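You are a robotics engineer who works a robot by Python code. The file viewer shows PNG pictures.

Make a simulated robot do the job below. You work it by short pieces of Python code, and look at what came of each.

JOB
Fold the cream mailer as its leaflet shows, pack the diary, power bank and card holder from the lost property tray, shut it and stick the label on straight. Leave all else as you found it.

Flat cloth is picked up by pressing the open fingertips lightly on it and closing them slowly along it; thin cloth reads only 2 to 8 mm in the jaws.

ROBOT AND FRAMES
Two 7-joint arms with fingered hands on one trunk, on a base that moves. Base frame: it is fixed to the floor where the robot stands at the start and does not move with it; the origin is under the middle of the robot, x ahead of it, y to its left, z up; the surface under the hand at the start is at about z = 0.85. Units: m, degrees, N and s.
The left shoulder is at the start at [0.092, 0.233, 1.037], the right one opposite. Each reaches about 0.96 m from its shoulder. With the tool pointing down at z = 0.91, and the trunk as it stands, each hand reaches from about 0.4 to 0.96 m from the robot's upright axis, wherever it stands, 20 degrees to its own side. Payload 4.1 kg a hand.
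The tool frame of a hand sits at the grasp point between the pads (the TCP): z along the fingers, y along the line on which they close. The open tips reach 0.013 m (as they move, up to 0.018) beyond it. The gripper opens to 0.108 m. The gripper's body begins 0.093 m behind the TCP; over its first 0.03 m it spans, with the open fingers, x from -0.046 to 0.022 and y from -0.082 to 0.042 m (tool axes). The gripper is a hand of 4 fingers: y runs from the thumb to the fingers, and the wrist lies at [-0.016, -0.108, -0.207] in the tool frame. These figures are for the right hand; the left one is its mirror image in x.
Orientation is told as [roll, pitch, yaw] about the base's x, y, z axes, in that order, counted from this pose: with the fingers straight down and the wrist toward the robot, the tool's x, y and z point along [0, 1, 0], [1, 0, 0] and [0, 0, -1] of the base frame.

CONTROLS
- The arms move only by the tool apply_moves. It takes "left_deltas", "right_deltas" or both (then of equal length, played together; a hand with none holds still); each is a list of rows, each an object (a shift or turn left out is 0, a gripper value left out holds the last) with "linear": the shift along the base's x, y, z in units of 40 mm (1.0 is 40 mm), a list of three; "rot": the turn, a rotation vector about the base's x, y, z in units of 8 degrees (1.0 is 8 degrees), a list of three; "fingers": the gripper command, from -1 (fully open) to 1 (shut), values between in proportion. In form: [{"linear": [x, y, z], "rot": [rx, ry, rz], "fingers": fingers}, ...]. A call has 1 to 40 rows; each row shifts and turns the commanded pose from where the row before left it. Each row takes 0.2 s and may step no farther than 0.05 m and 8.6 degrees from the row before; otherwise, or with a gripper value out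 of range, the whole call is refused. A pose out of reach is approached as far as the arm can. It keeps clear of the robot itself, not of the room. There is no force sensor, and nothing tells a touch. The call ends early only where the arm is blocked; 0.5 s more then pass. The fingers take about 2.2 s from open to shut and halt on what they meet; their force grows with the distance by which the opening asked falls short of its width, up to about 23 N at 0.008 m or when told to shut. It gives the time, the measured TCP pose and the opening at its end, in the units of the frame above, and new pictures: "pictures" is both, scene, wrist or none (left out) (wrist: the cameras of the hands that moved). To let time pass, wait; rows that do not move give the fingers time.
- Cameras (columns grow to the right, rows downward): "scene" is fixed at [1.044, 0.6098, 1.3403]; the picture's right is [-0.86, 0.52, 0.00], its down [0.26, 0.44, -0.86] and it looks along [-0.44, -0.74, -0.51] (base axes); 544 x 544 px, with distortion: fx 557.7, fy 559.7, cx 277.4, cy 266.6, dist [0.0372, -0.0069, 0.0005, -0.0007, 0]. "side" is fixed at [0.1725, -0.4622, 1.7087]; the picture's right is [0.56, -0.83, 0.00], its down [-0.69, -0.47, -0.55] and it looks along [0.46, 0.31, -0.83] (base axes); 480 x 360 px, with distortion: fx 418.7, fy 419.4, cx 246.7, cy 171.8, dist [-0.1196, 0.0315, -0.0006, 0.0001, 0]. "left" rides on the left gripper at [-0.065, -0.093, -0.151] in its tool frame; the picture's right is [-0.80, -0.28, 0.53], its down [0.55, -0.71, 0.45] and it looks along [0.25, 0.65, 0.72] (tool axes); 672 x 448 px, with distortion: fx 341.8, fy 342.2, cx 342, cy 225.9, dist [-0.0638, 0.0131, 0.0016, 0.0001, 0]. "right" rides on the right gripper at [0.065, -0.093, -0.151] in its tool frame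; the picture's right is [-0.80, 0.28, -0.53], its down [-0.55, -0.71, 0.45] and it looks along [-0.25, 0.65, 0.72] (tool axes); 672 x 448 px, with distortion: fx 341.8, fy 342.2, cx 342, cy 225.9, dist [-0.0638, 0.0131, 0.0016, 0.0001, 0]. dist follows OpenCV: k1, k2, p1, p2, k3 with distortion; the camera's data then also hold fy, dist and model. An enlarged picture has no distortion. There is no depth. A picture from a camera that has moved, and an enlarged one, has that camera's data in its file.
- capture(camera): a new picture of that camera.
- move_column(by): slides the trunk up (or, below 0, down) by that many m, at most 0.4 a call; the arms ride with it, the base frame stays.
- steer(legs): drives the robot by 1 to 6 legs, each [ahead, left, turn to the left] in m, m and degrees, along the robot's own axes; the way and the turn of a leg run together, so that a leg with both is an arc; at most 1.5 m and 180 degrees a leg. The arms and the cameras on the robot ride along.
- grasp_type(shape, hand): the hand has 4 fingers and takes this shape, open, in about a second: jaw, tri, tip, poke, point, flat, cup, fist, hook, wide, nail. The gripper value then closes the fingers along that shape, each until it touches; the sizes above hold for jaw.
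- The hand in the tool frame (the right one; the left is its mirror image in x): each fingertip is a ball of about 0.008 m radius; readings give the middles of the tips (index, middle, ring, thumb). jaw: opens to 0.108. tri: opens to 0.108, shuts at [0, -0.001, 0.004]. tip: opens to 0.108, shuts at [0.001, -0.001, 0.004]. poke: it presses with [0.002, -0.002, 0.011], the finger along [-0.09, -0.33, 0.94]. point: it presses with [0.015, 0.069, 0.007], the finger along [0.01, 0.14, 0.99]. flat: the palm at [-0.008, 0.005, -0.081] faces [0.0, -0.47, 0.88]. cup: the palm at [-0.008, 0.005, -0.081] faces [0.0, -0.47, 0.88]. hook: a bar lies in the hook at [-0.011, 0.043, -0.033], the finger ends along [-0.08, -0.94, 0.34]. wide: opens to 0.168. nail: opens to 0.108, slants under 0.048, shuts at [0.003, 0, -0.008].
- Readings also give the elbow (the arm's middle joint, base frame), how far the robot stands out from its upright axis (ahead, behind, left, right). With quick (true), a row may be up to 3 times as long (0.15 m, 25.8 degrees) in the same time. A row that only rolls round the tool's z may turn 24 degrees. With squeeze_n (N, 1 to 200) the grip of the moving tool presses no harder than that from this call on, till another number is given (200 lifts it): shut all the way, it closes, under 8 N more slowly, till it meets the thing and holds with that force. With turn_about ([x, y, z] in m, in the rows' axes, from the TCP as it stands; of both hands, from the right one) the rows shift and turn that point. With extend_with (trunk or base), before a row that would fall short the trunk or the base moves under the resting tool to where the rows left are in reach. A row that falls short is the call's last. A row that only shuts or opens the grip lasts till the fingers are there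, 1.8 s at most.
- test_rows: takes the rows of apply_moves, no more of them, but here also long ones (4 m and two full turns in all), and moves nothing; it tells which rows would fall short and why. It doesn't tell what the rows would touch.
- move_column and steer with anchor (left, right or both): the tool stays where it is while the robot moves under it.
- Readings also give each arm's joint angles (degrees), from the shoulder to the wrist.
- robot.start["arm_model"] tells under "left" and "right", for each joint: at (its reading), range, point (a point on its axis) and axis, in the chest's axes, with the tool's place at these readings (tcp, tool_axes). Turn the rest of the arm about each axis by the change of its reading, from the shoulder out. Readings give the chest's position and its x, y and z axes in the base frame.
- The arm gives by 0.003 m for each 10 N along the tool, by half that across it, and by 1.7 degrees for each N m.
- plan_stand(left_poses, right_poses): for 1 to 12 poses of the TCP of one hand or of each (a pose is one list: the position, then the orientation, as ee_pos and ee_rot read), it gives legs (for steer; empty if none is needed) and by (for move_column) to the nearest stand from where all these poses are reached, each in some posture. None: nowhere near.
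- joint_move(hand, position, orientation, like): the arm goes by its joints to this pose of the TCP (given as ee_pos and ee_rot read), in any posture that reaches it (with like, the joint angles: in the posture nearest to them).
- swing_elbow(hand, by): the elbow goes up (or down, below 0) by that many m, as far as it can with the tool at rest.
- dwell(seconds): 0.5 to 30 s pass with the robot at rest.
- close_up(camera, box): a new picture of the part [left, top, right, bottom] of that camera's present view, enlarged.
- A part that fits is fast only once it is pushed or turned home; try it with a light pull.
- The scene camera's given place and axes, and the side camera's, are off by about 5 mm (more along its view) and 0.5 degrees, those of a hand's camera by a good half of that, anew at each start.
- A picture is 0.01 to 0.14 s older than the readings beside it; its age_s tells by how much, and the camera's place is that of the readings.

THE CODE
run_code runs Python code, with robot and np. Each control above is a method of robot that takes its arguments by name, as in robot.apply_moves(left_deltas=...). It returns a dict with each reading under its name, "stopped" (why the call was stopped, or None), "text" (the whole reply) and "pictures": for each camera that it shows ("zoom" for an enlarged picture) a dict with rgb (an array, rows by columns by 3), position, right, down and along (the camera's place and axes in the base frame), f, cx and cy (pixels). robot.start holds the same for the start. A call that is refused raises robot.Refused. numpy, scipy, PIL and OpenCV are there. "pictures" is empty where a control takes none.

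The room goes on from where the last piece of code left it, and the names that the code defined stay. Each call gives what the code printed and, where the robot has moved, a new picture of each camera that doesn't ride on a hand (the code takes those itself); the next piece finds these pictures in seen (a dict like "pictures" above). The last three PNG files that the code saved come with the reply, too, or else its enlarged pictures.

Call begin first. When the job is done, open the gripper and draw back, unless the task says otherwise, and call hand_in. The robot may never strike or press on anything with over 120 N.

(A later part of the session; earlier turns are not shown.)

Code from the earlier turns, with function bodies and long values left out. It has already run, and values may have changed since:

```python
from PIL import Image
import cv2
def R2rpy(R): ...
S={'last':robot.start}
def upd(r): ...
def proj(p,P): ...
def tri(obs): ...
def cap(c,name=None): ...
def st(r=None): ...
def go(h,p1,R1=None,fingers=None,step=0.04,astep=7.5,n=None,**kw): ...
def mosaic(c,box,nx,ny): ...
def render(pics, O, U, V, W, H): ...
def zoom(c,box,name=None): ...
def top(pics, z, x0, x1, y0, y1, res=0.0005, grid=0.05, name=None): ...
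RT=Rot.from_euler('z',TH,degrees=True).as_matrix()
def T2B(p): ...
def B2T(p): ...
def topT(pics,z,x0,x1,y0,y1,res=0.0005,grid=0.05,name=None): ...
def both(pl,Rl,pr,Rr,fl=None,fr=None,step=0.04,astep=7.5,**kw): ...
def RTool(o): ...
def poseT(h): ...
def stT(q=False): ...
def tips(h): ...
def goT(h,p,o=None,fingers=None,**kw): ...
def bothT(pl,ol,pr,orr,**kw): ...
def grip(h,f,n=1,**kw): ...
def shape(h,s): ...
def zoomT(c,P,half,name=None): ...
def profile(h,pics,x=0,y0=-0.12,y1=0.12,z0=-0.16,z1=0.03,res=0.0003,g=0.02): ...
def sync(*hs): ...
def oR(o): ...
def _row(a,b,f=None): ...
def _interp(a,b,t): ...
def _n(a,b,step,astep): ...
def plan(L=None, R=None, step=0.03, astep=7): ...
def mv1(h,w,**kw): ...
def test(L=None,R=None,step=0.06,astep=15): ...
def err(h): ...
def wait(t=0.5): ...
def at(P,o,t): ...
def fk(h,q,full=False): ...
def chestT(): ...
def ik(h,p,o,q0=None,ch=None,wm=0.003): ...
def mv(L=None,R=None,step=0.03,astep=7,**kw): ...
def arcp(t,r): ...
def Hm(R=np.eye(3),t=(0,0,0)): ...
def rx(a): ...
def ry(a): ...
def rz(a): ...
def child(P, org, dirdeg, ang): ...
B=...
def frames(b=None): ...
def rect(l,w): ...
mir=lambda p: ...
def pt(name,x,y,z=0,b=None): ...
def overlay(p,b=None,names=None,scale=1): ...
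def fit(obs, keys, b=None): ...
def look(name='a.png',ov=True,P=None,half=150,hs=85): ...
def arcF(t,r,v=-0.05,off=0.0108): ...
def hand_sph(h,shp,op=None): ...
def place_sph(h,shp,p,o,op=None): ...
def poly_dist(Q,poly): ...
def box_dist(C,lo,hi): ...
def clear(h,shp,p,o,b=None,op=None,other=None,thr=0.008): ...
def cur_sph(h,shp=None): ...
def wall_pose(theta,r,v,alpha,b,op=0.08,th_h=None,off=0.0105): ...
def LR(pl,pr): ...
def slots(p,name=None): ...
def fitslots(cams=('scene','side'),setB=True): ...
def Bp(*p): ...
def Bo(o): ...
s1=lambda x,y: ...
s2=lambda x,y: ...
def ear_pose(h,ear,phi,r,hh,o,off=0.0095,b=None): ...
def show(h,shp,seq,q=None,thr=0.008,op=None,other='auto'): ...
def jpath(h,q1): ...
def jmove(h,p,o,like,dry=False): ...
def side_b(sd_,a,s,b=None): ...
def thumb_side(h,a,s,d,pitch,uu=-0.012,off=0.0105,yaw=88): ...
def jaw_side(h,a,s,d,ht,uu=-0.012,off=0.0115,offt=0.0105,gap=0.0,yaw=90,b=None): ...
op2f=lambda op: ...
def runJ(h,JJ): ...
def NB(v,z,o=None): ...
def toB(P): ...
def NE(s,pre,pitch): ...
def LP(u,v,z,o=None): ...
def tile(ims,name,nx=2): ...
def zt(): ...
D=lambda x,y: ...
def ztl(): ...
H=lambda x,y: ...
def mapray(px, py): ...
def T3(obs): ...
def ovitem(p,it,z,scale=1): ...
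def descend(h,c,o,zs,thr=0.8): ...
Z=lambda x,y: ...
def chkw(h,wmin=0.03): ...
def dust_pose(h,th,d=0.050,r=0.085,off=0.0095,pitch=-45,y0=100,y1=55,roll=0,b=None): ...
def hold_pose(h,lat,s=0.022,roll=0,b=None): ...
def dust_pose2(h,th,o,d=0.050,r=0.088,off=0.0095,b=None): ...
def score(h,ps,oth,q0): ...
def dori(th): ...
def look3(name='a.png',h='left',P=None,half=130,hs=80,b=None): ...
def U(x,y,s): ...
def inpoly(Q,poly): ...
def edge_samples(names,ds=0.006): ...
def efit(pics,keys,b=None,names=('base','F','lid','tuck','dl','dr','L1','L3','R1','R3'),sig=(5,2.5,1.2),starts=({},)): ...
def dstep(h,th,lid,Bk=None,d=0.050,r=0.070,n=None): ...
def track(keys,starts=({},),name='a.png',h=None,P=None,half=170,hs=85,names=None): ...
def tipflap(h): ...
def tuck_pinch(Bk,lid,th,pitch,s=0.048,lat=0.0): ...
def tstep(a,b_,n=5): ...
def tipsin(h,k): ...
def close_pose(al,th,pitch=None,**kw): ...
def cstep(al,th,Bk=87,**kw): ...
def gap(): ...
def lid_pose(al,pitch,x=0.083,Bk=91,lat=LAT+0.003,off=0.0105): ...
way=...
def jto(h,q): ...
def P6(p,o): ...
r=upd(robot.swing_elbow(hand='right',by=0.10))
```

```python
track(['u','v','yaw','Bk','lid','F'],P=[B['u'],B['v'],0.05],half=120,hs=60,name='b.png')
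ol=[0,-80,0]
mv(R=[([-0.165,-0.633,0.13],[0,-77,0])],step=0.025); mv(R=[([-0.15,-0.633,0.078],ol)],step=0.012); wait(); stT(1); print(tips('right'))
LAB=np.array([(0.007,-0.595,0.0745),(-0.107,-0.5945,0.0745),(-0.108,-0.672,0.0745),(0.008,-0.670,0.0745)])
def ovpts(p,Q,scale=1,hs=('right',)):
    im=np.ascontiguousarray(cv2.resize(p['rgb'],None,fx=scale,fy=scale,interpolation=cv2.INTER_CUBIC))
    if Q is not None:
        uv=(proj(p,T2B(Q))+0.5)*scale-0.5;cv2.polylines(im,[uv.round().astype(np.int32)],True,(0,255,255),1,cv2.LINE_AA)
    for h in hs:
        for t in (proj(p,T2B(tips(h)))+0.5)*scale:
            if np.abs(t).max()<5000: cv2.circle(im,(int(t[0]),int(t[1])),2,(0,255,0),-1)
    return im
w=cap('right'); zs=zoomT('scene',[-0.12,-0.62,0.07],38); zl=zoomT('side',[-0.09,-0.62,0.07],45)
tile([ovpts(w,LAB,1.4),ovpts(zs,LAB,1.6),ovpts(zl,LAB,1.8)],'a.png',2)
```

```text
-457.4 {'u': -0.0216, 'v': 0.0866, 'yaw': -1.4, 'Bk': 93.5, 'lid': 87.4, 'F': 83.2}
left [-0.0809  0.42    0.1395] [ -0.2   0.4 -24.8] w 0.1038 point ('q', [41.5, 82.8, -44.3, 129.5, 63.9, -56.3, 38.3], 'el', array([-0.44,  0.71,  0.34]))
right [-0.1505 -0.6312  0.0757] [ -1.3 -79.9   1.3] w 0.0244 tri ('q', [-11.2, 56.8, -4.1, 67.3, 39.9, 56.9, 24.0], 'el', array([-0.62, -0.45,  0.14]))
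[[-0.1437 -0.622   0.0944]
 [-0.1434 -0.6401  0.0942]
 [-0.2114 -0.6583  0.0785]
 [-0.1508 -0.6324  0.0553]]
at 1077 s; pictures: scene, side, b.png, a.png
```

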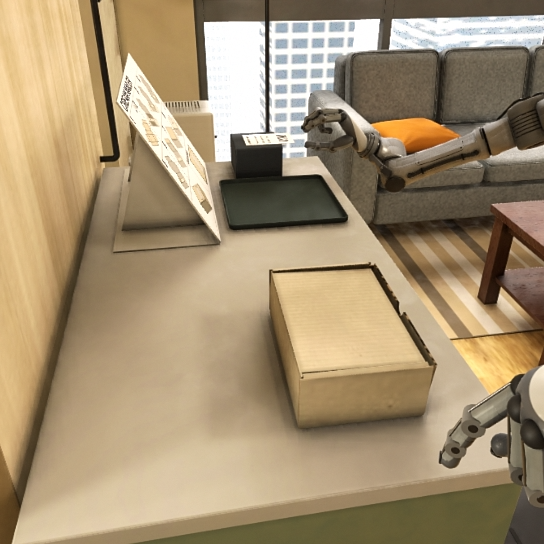

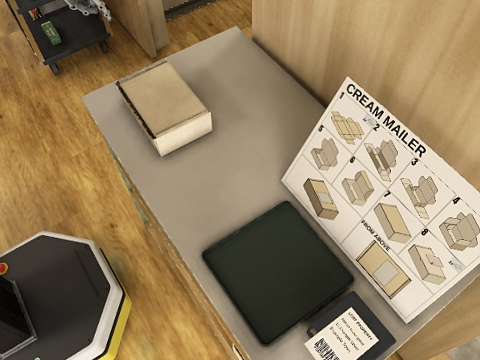

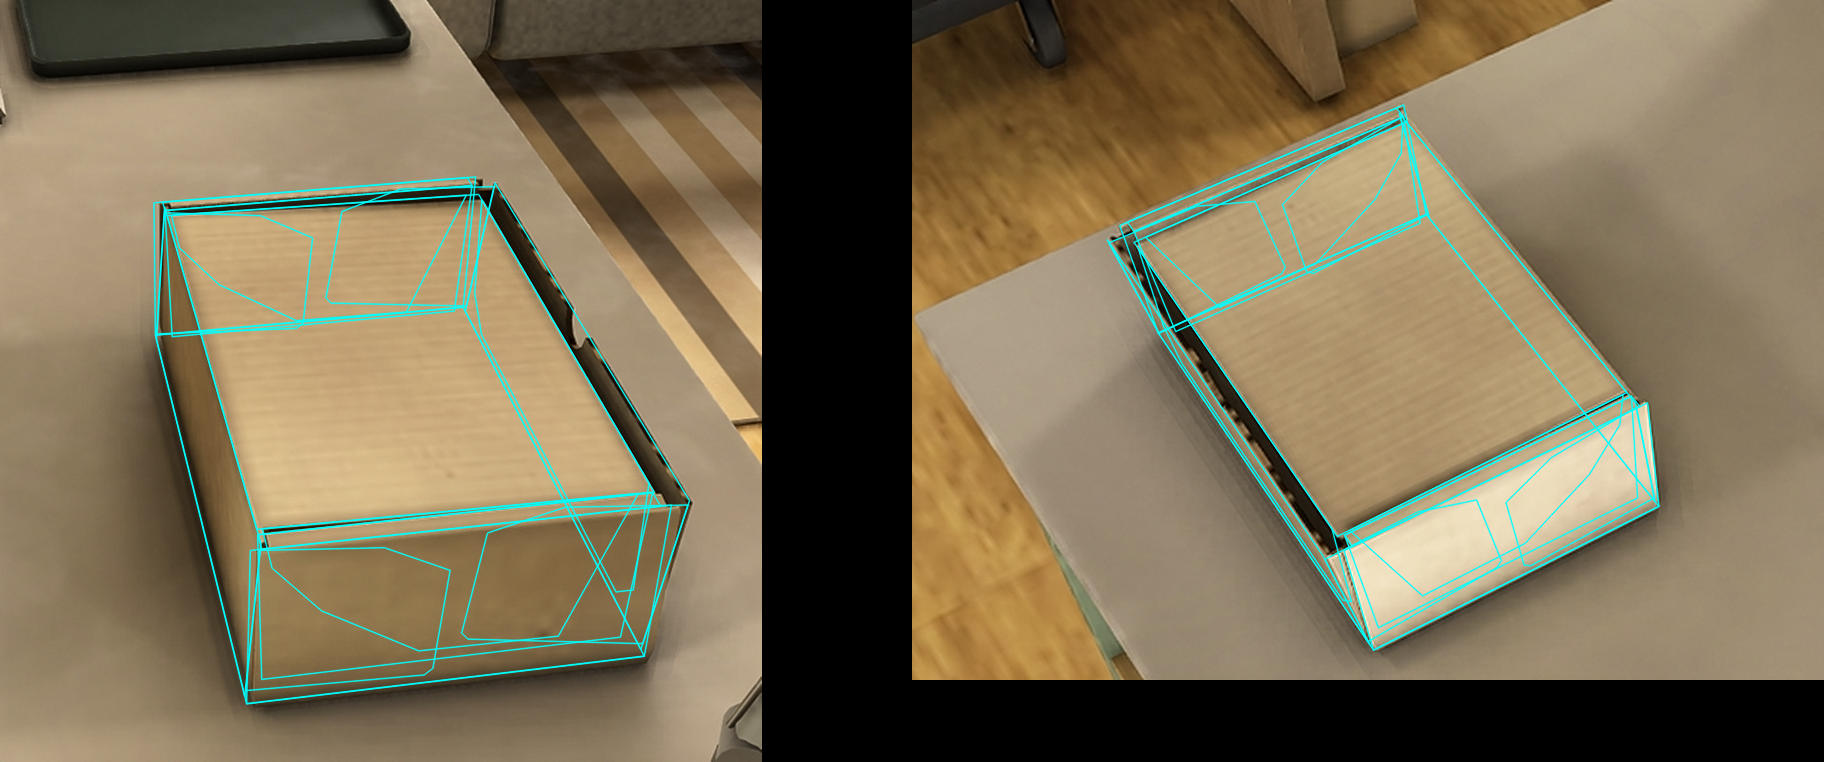

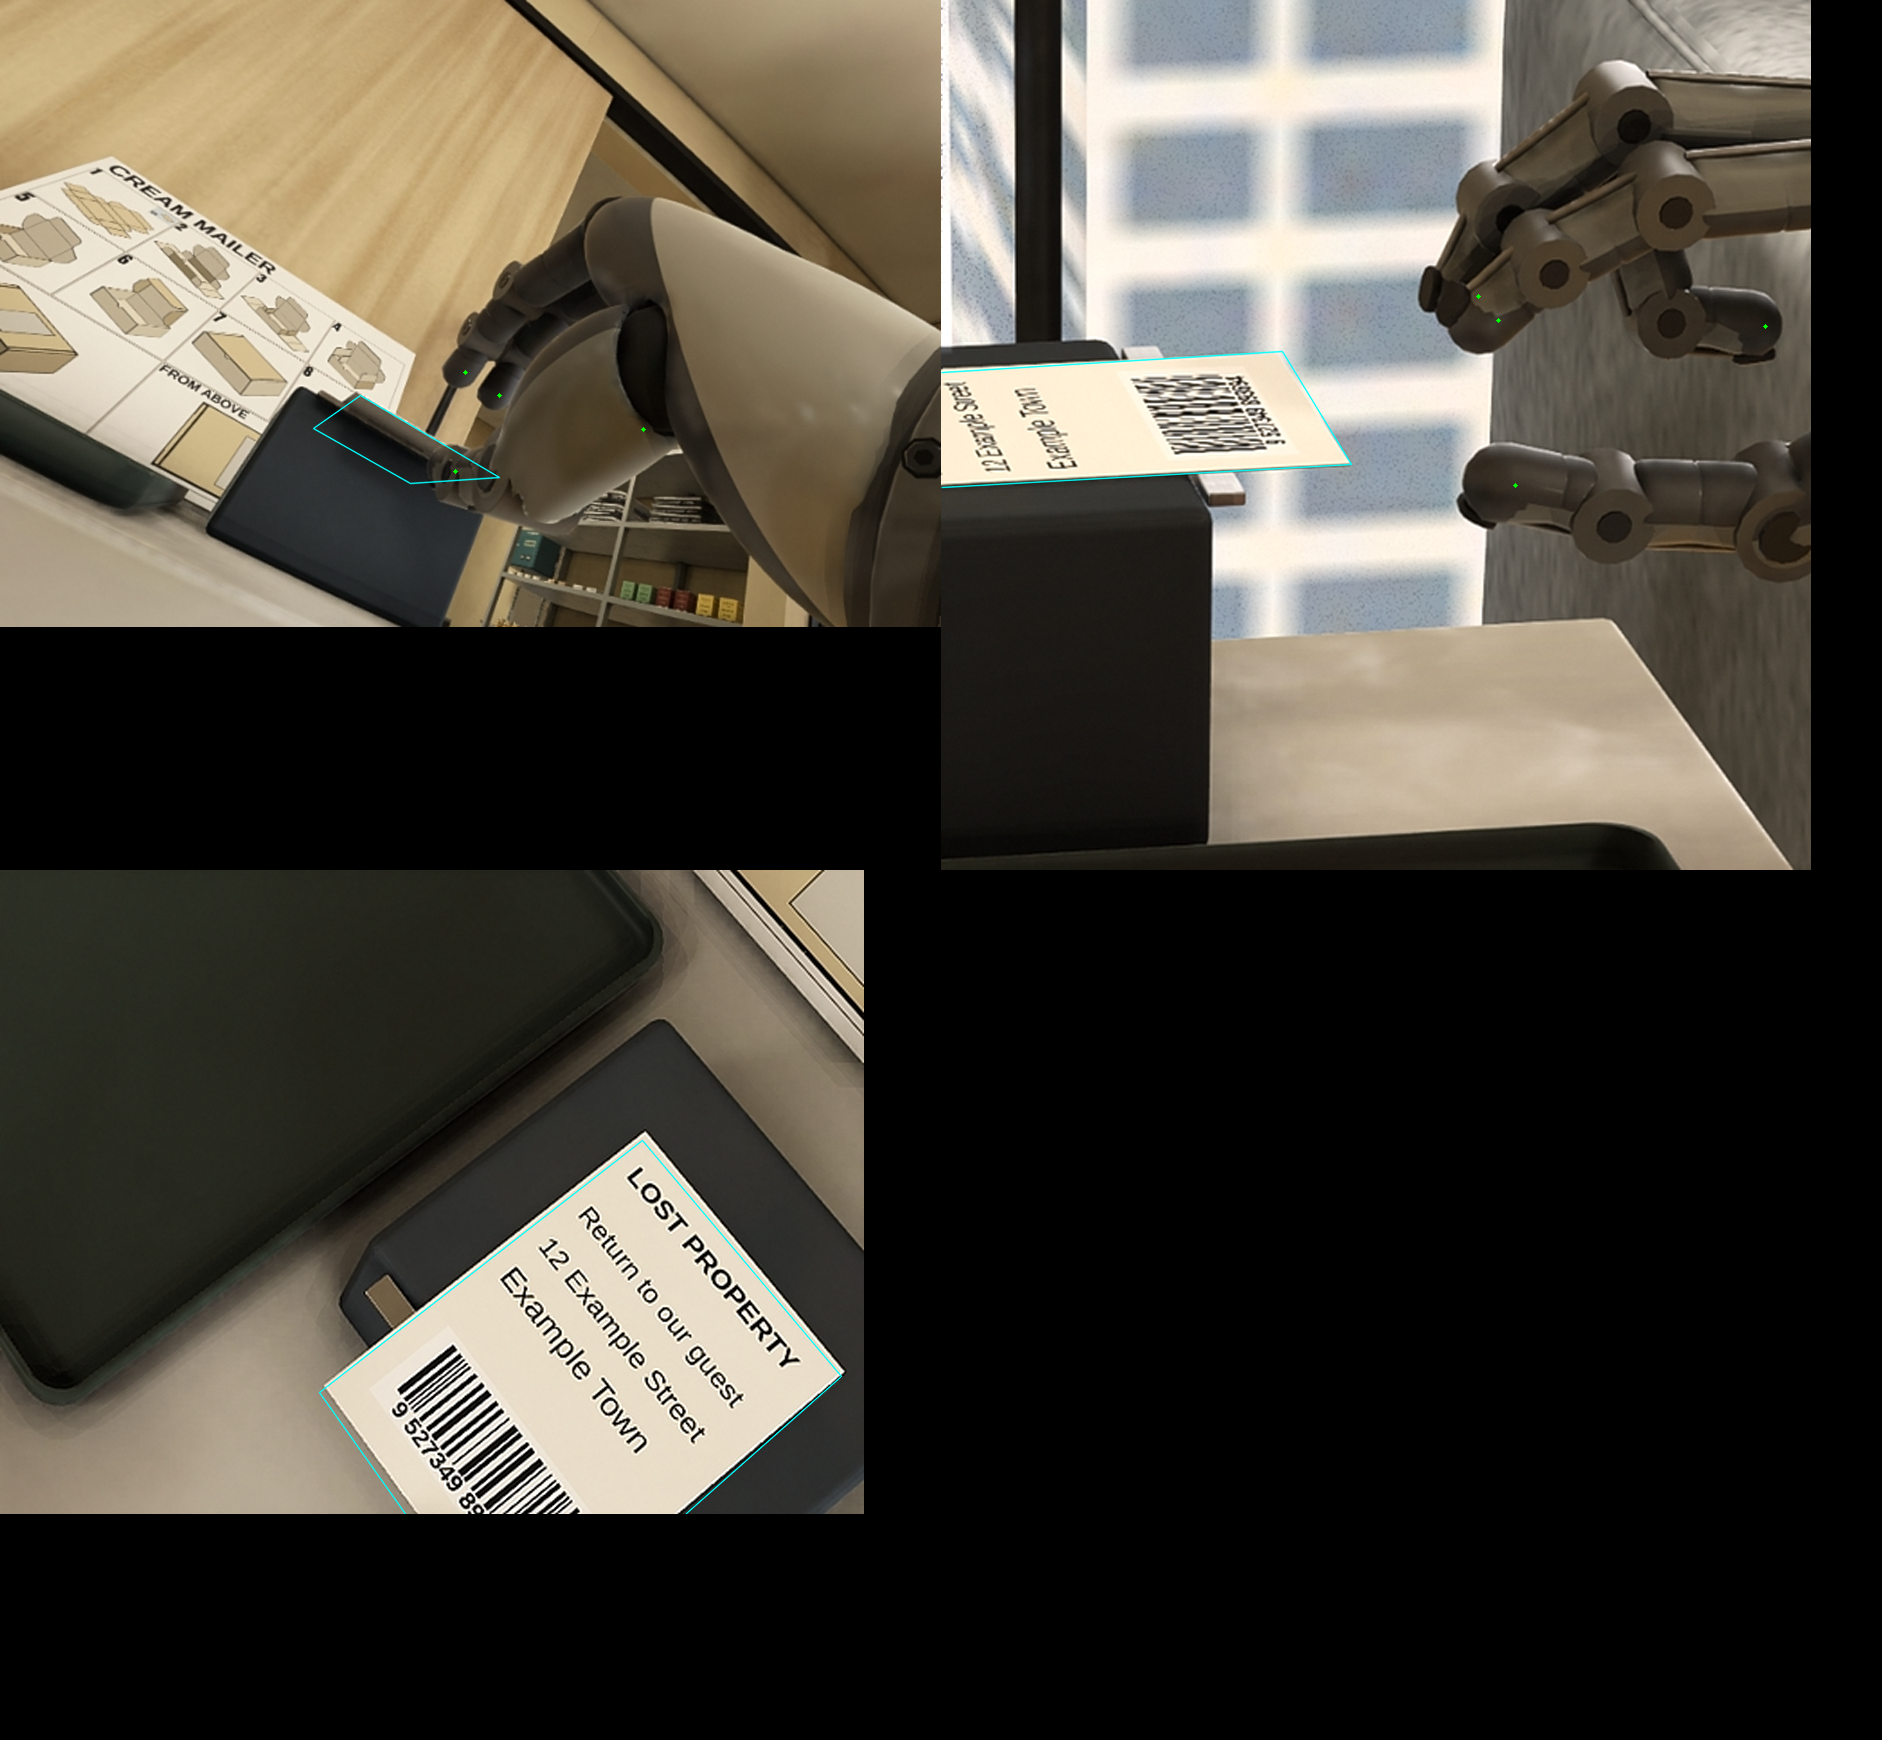

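```python
mv(R=[([-0.118,-0.634,0.078],ol)],step=0.008); mv(R=[([-0.105,-0.634,0.078],ol)],step=0.004); wait(); stT(0); print(tips('right'))
w=cap('right'); zs=zoomT('scene',[-0.10,-0.62,0.07],28); zl=zoomT('side',[-0.09,-0.62,0.07],45)
tile([ovpts(w,None,1.4),ovpts(zs,LAB,1.6),ovpts(zl,LAB,1.8)],'a.png',2)
```

```text
left [-0.0809  0.4201  0.1396] [ -0.2   0.4 -24.8] w 0.1038 point 
right [-0.1055 -0.6325  0.0788] [ -1.5 -80.    1.3] w 0.0244 tri 
[[-0.0987 -0.6233  0.0975]
 [-0.0985 -0.6414  0.0973]
 [-0.1666 -0.6593  0.0815]
 [-0.1058 -0.6337  0.0584]]
at 1080 s; pictures: scene, side, a.png
```

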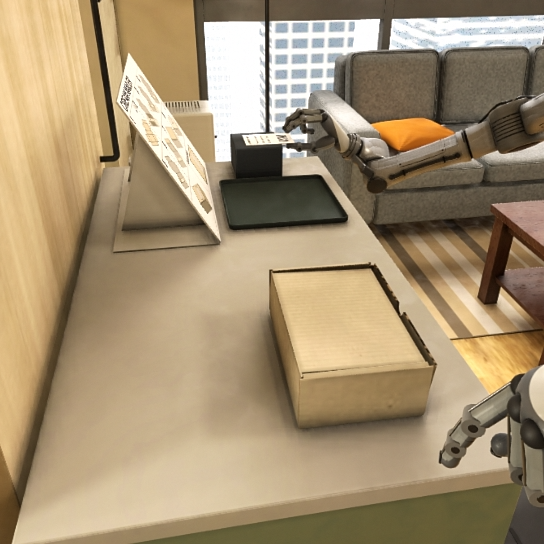

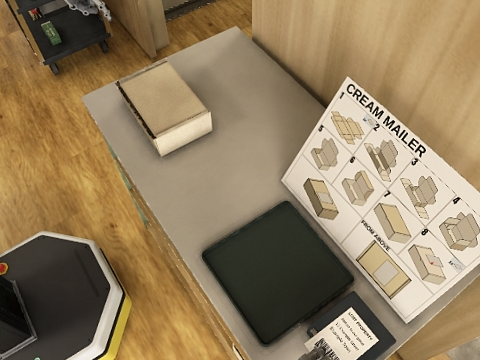

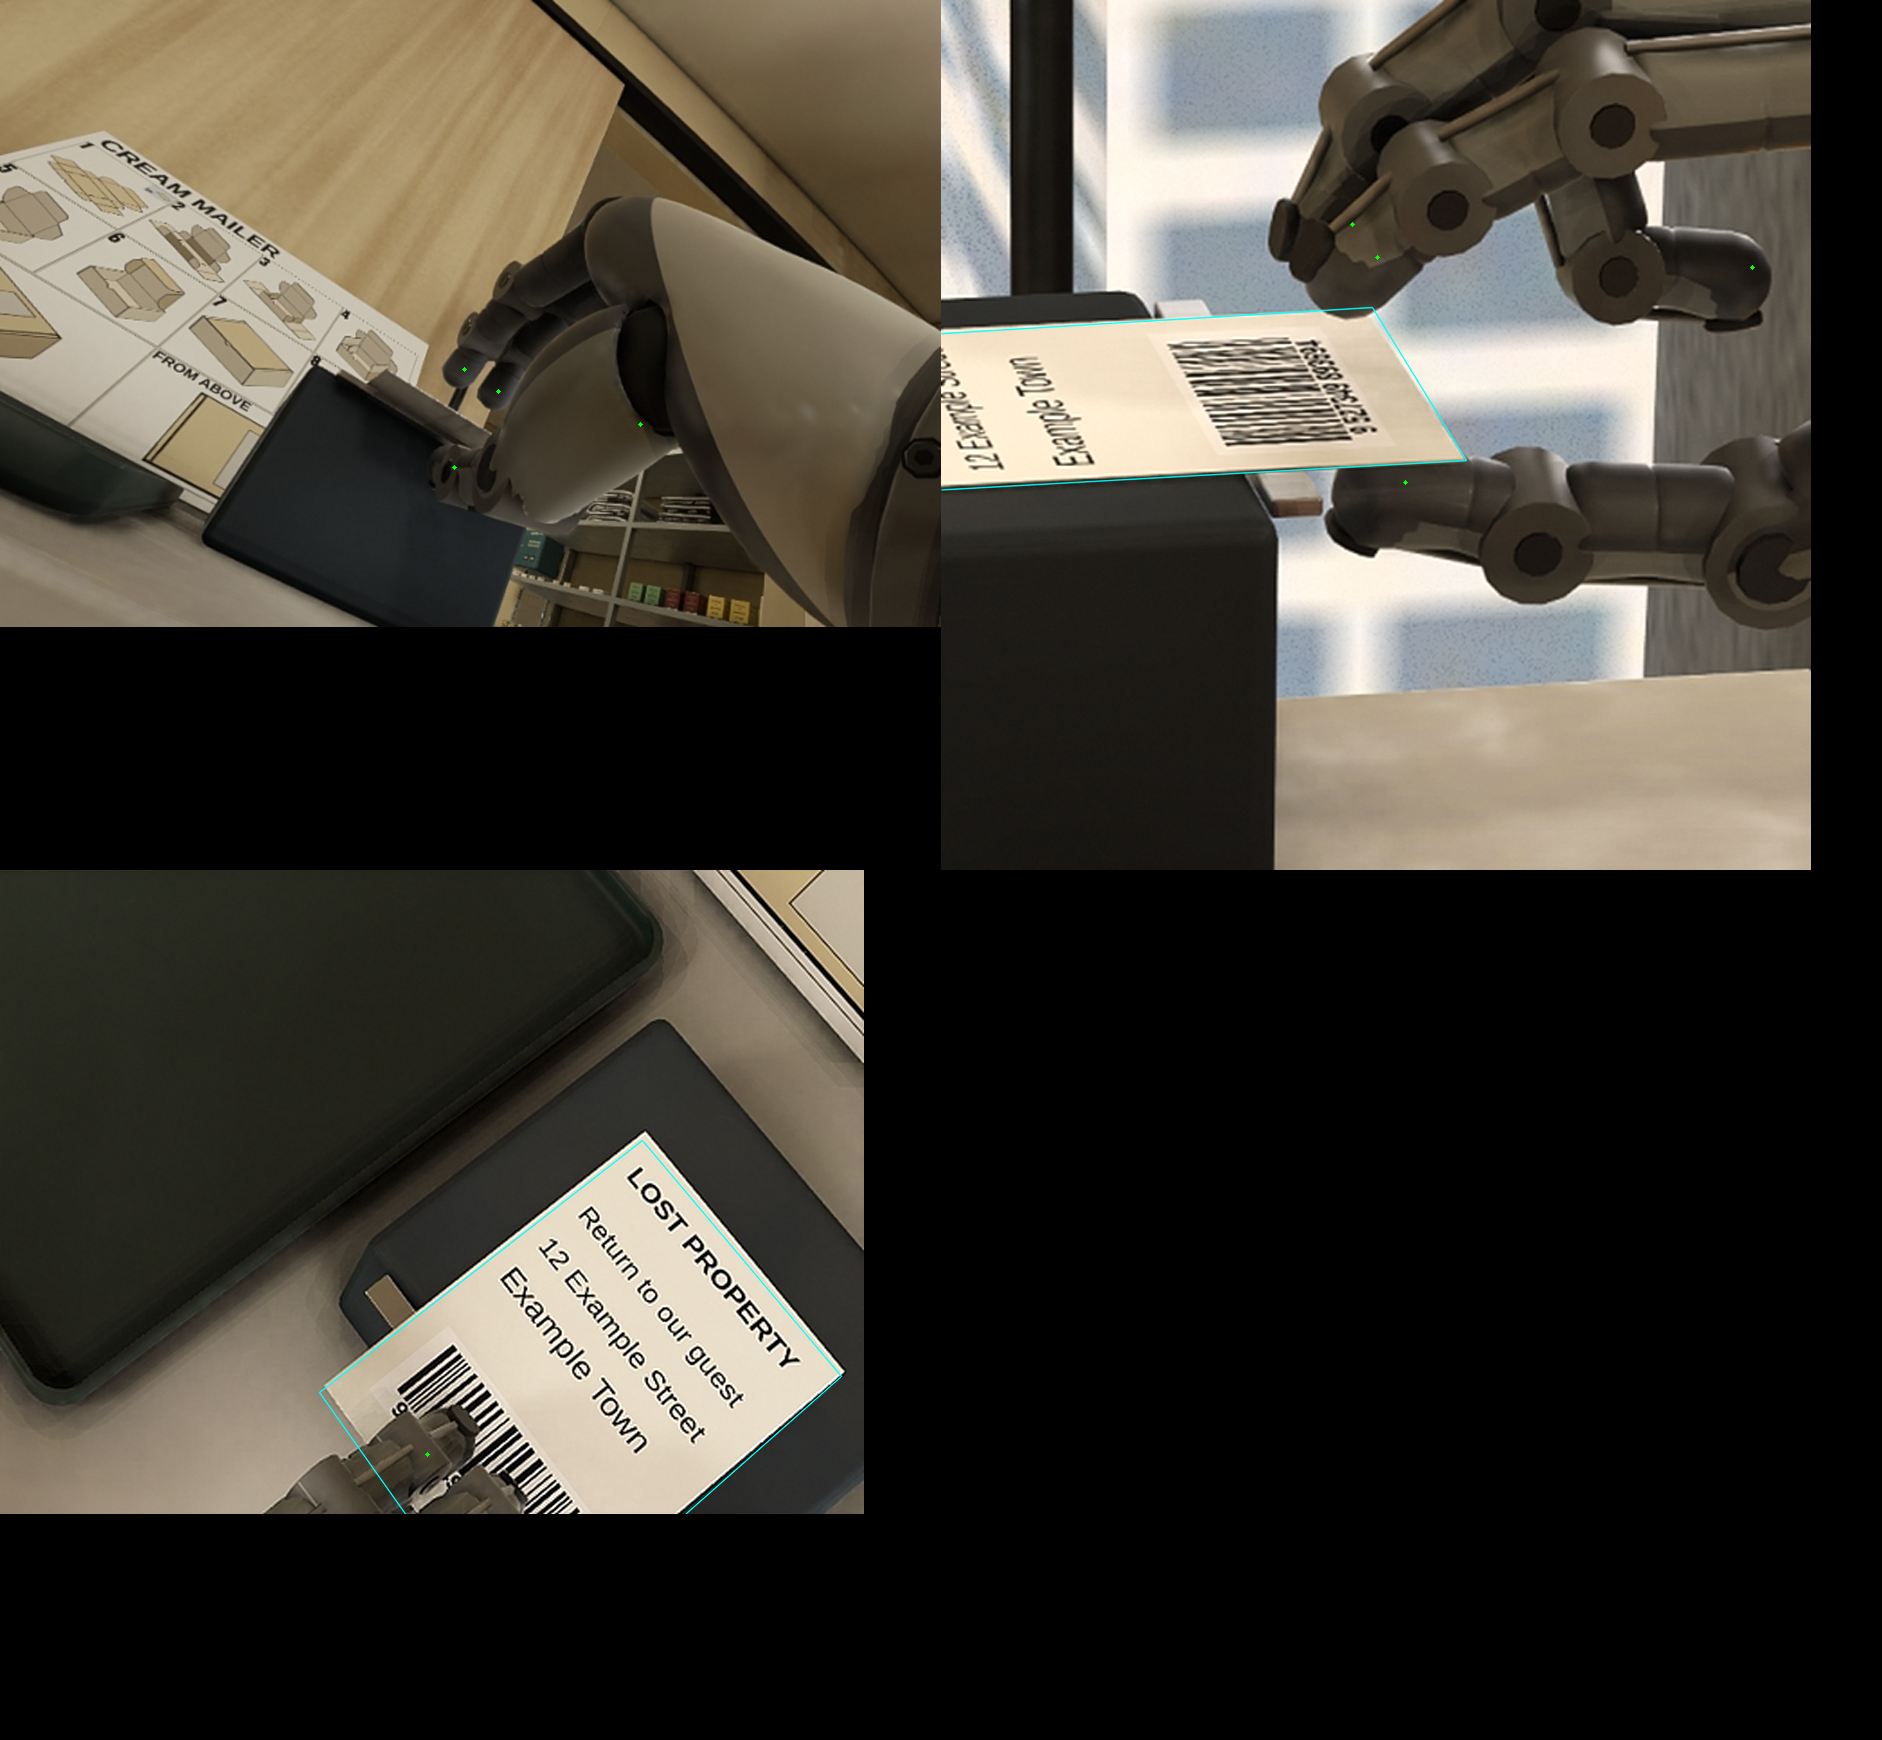

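```python
mv(R=[([-0.1025,-0.634,0.0768],ol)],step=0.004); wait()
grip('right',op2f(0.010),1,squeeze_n=7); wait()
zs0=zoomT('scene',[-0.08,-0.62,0.07],30); a0=ovpts(zs0,LAB,1.5)
grip('right',1,2,squeeze_n=7); wait(); stT(0); print(tips('right'))
w=cap('right'); zs=zoomT('scene',[-0.08,-0.62,0.07],30); zl=zoomT('side',[-0.09,-0.62,0.07],45)
tile([a0,ovpts(zs,LAB,1.5),ovpts(zl,LAB,1.7),ovpts(w,None,1.2)],'a.png',2)
```

```text
left [-0.0809  0.42    0.1396] [ -0.2   0.4 -24.8] w 0.1038 point 
right [-0.103  -0.6328  0.0767] [ -1.6 -79.9   1.4] w 0.0008 tri 
[[-0.0978 -0.6236  0.0834]
 [-0.0986 -0.6426  0.0815]
 [-0.171  -0.66    0.0826]
 [-0.101  -0.632   0.0695]]
at 1084 s; pictures: scene, side, a.png
```

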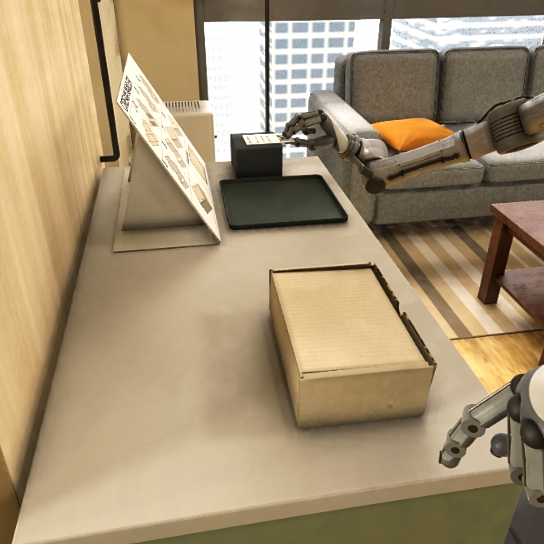

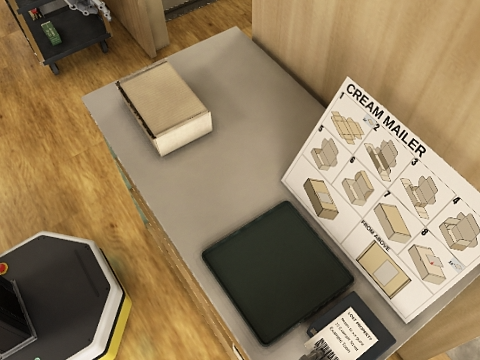

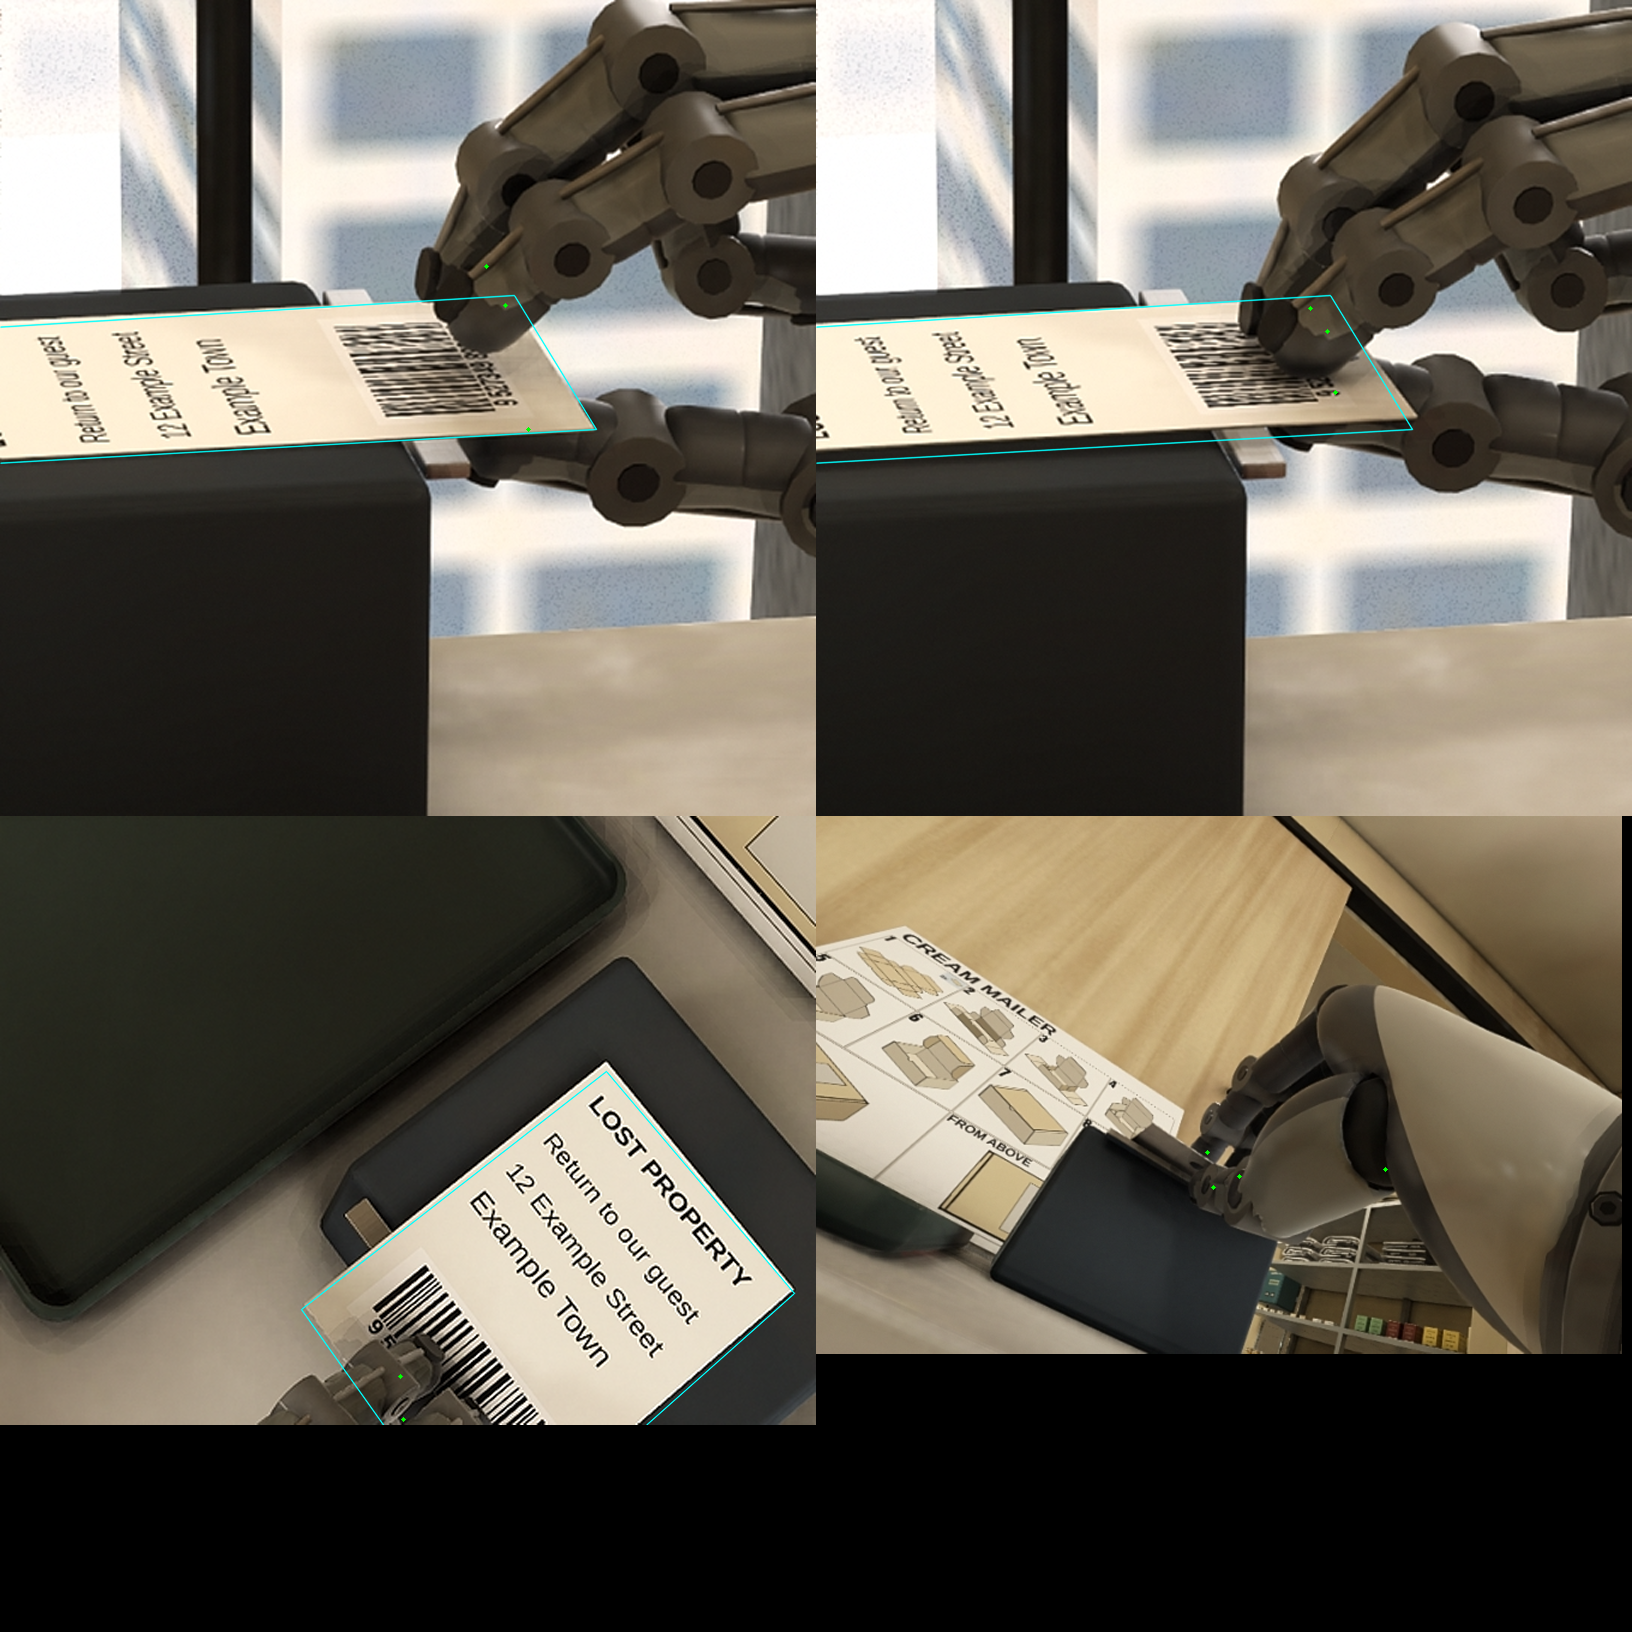

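```python
mv(R=[([-0.103,-0.634,0.090],ol)],step=0.003); wait()
zs0=zoomT('scene',[-0.06,-0.62,0.08],36); a0=ovpts(zs0,LAB,1.5)
mv(R=[([-0.106,-0.634,0.115],ol)],step=0.004); wait(); stT(0); print(tips('right'))
w=cap('right'); zs=zoomT('scene',[-0.06,-0.62,0.09],36); zl=zoomT('side',[-0.06,-0.62,0.09],50)
tile([a0,ovpts(zs,LAB,1.5),ovpts(zl,LAB,1.7),ovpts(w,None,1.2)],'a.png',2)
```

```text
left [-0.0809  0.4199  0.1396] [ -0.2   0.4 -24.8] w 0.1038 point 
right [-0.1071 -0.6318  0.1152] [ -1.4 -79.9   1.3] w 0.0001 tri 
[[-0.1021 -0.6218  0.1221]
 [-0.1022 -0.6423  0.1209]
 [-0.1779 -0.6592  0.1245]
 [-0.1057 -0.6312  0.108 ]]
at 1089 s; pictures: scene, side, a.png
```

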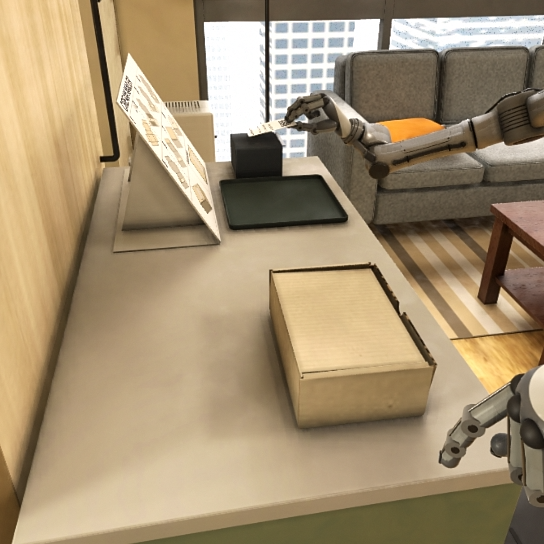

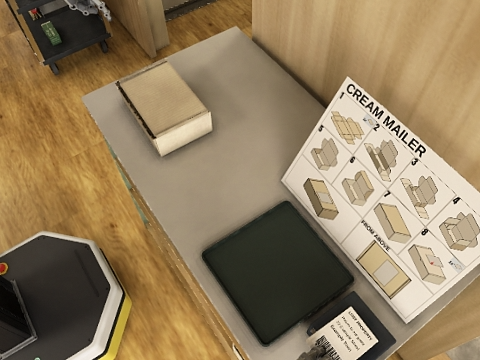

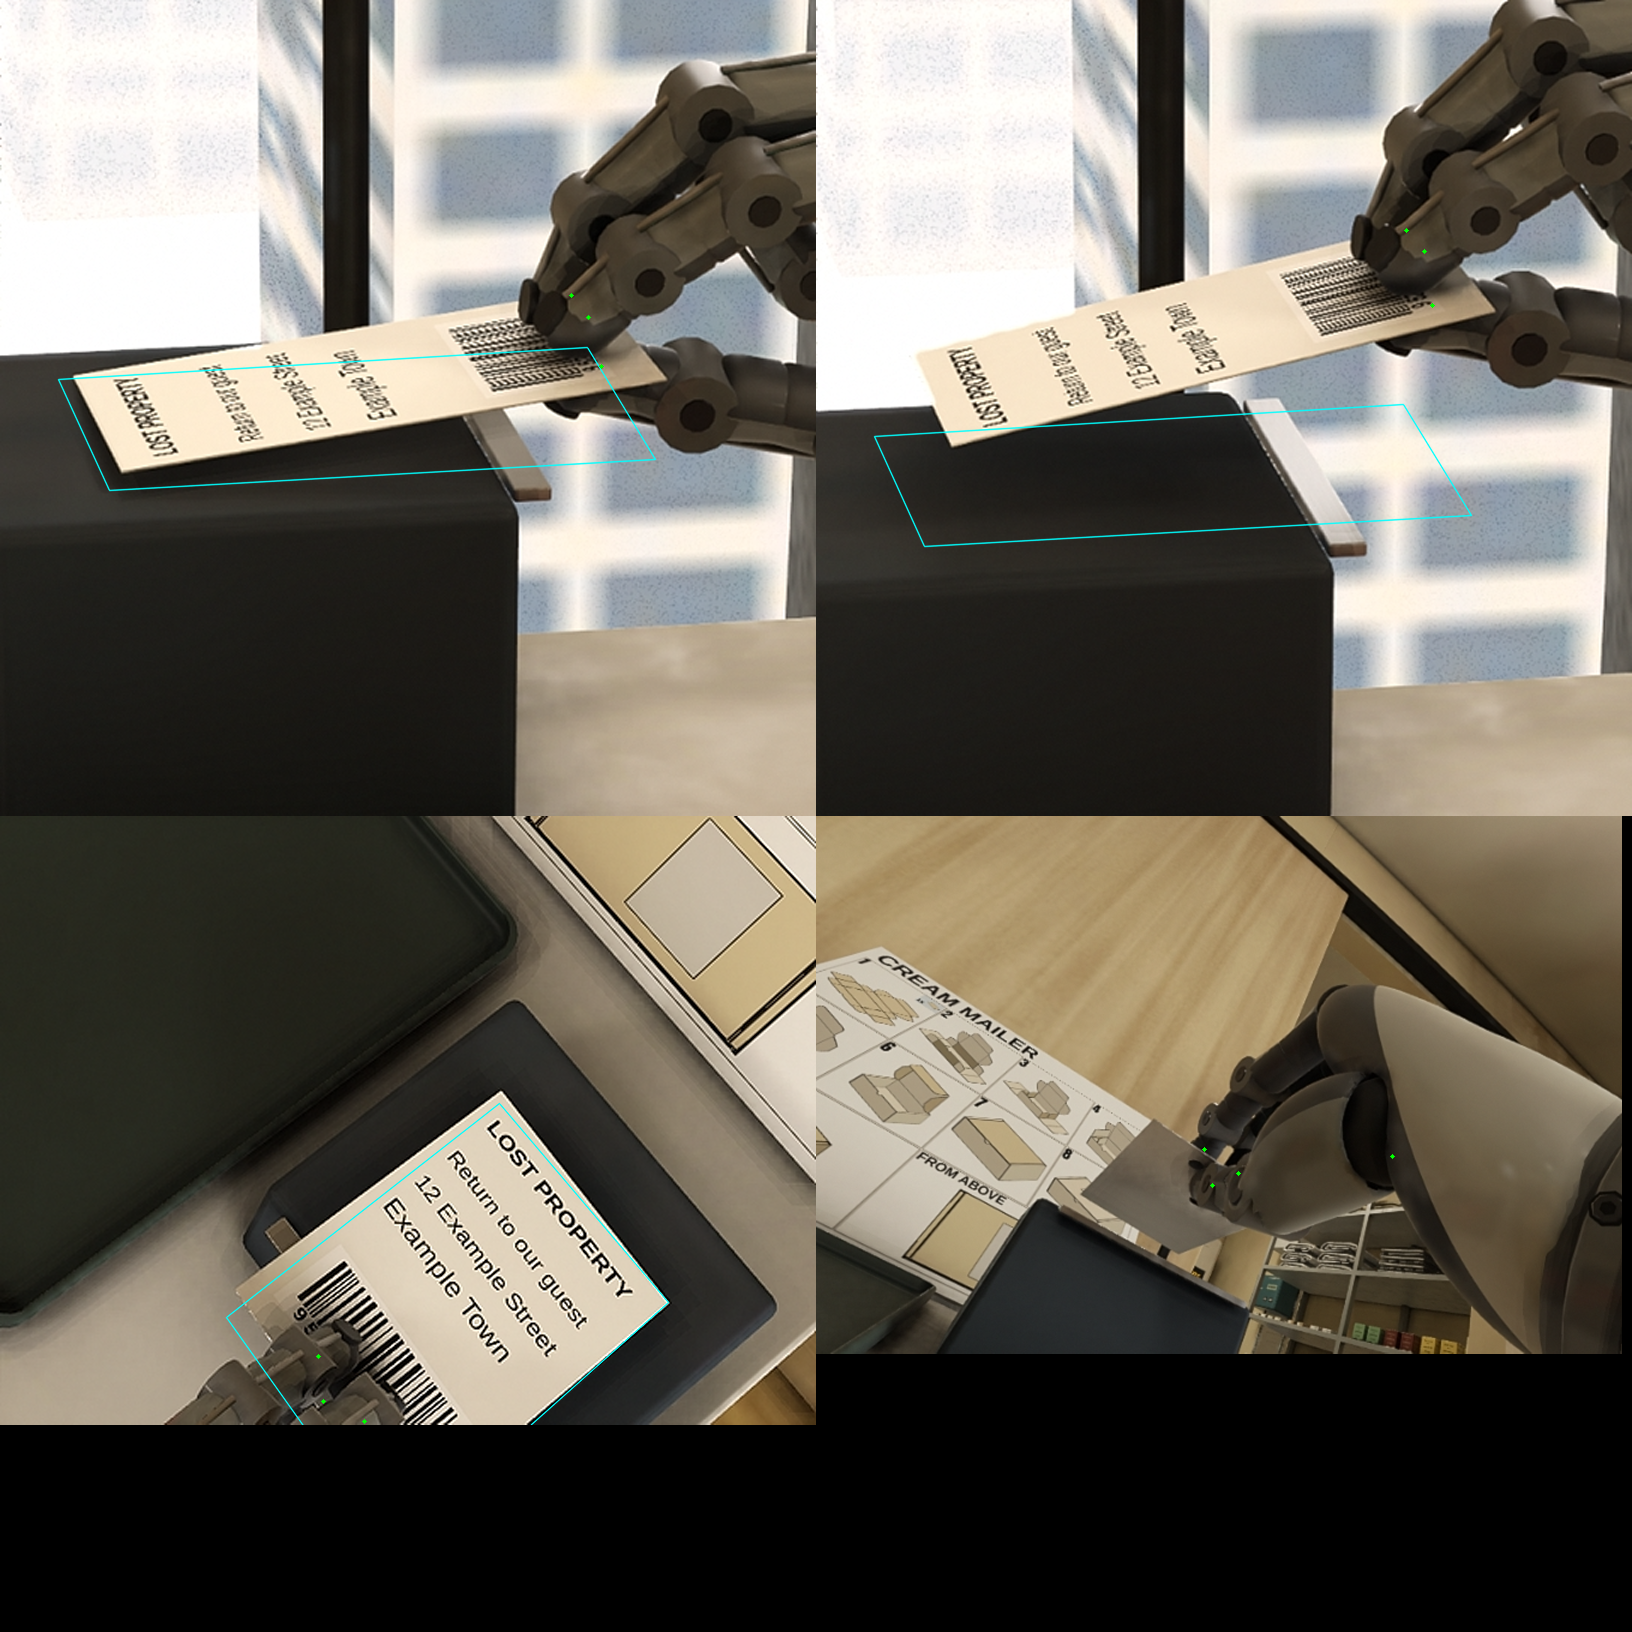

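```python
carry=[([-0.11,-0.60,0.135],[0,-79,0]),([-0.10,-0.45,0.14],[0,-78,0]),([-0.08,-0.30,0.14],[0,-77,0]),([-0.07,-0.15,0.14],[0,-76,0]),([-0.07,0.0,0.14],[0,-75,0]),([-0.073,0.066,0.14],[0,-74,-1.2])]
test(None,carry+[([-0.073,0.066,0.10],[0,-74,-1.2])])
mv(R=carry[:3],step=0.015,astep=3); wait(); stT(1)
w=cap('right'); a=ovpts(w,None,1.2)
test(None,carry[3:]+[([-0.073,0.066,0.10],[0,-74,-1.2])])
Image.fromarray(a).save('a.png')
```

```text
16 rows: every row is in reach
right fingertips at the last pose, as now bent (base frame): [[0.625, 0.151, 0.956], [0.617, 0.133, 0.955], [0.542, 0.145, 0.966], [0.618, 0.145, 0.943]]
left [-0.0793  0.4215  0.1389] [ -0.2   0.4 -24.8] w 0.1038 point ('q', [41.5, 82.8, -44.3, 129.5, 63.9, -56.3, 38.3], 'el', array([-0.44,  0.71,  0.34]))
right [-0.0812 -0.2994  0.1401] [ -1.1 -77.4   1. ] w 0.0001 tri ('q', [-9.6, 16.1, 7.0, 122.4, 26.9, 0.7, -8.4], 'el', array([-0.63, -0.24, -0.02]))
9 rows: right hand would fall short: row 4, 5, 6, 7, 8, 9 (row 4: the arm would meet the robot's body; short by 0.016 m and 0.0 degrees; another posture of the arm reaches the last pose; with extend_with the robot looks for a place from which the rows are in reach)
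right fingertips at the last pose, as now bent (base frame): [[0.625, 0.151, 0.956], [0.618, 0.133, 0.956], [0.542, 0.145, 0.967], [0.618, 0.144, 0.943]]
at 1096 s; pictures: scene, side, a.png
```

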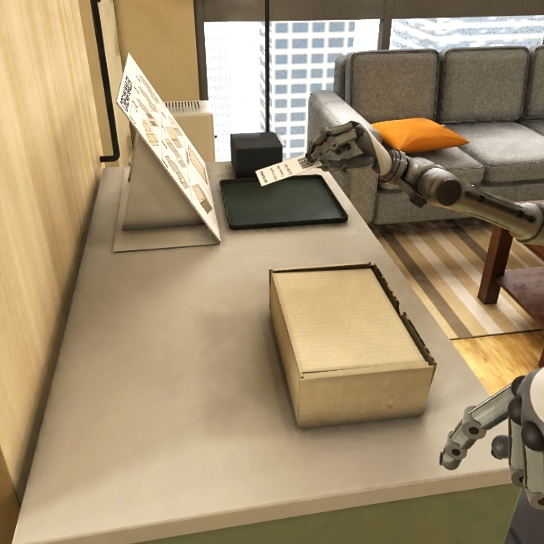

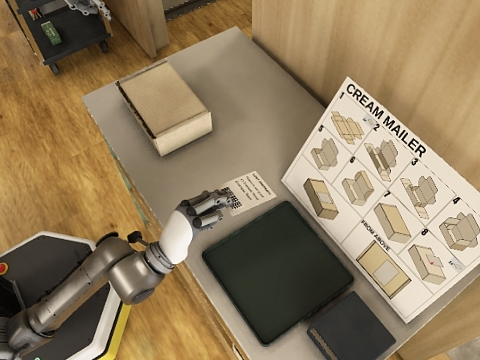

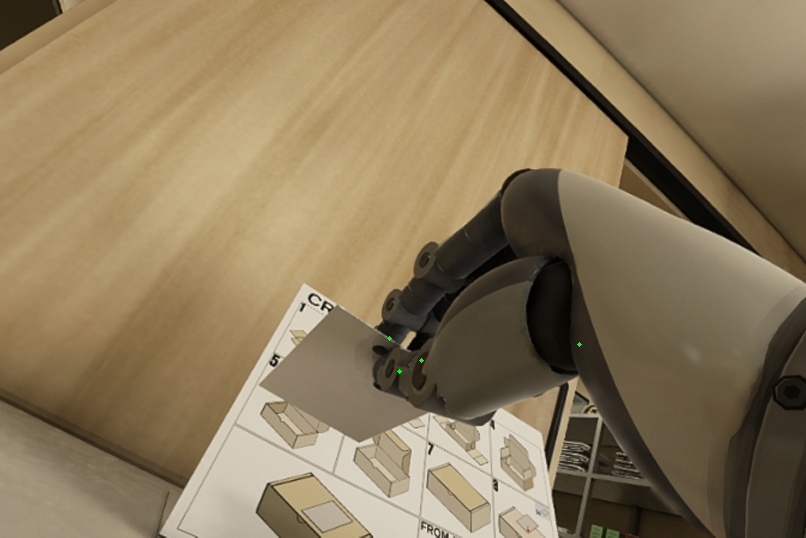

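```python
r=upd(robot.move_column(by=0.10,anchor='both')); print(r['stopped']); wait(); print(err('right')); stT(1)
test(None,carry[3:]+[([-0.073,0.066,0.10],[0,-74,-1.2])])
```

```text
None
[-1.3  1.8  0.4]
left [-0.08    0.4224  0.138 ] [ -0.2   0.4 -24.8] w 0.1038 point ('q', [32.7, 76.1, -48.7, 125.2, 49.8, -50.9, 39.4], 'el', array([-0.44,  0.7 ,  0.38]))
right [-0.0813 -0.2982  0.1404] [ -0.8 -76.7   0.6] w 0.0001 tri ('q', [-12.5, 20.4, -1.4, 109.3, 31.6, 18.6, -12.7], 'el', array([-0.65, -0.26,  0.09]))
9 rows: every row is in reach
right fingertips at the last pose, as now bent (base frame): [[0.626, 0.151, 0.955], [0.618, 0.134, 0.955], [0.542, 0.145, 0.966], [0.618, 0.145, 0.943]]
at 1098 s; pictures: scene, side
```

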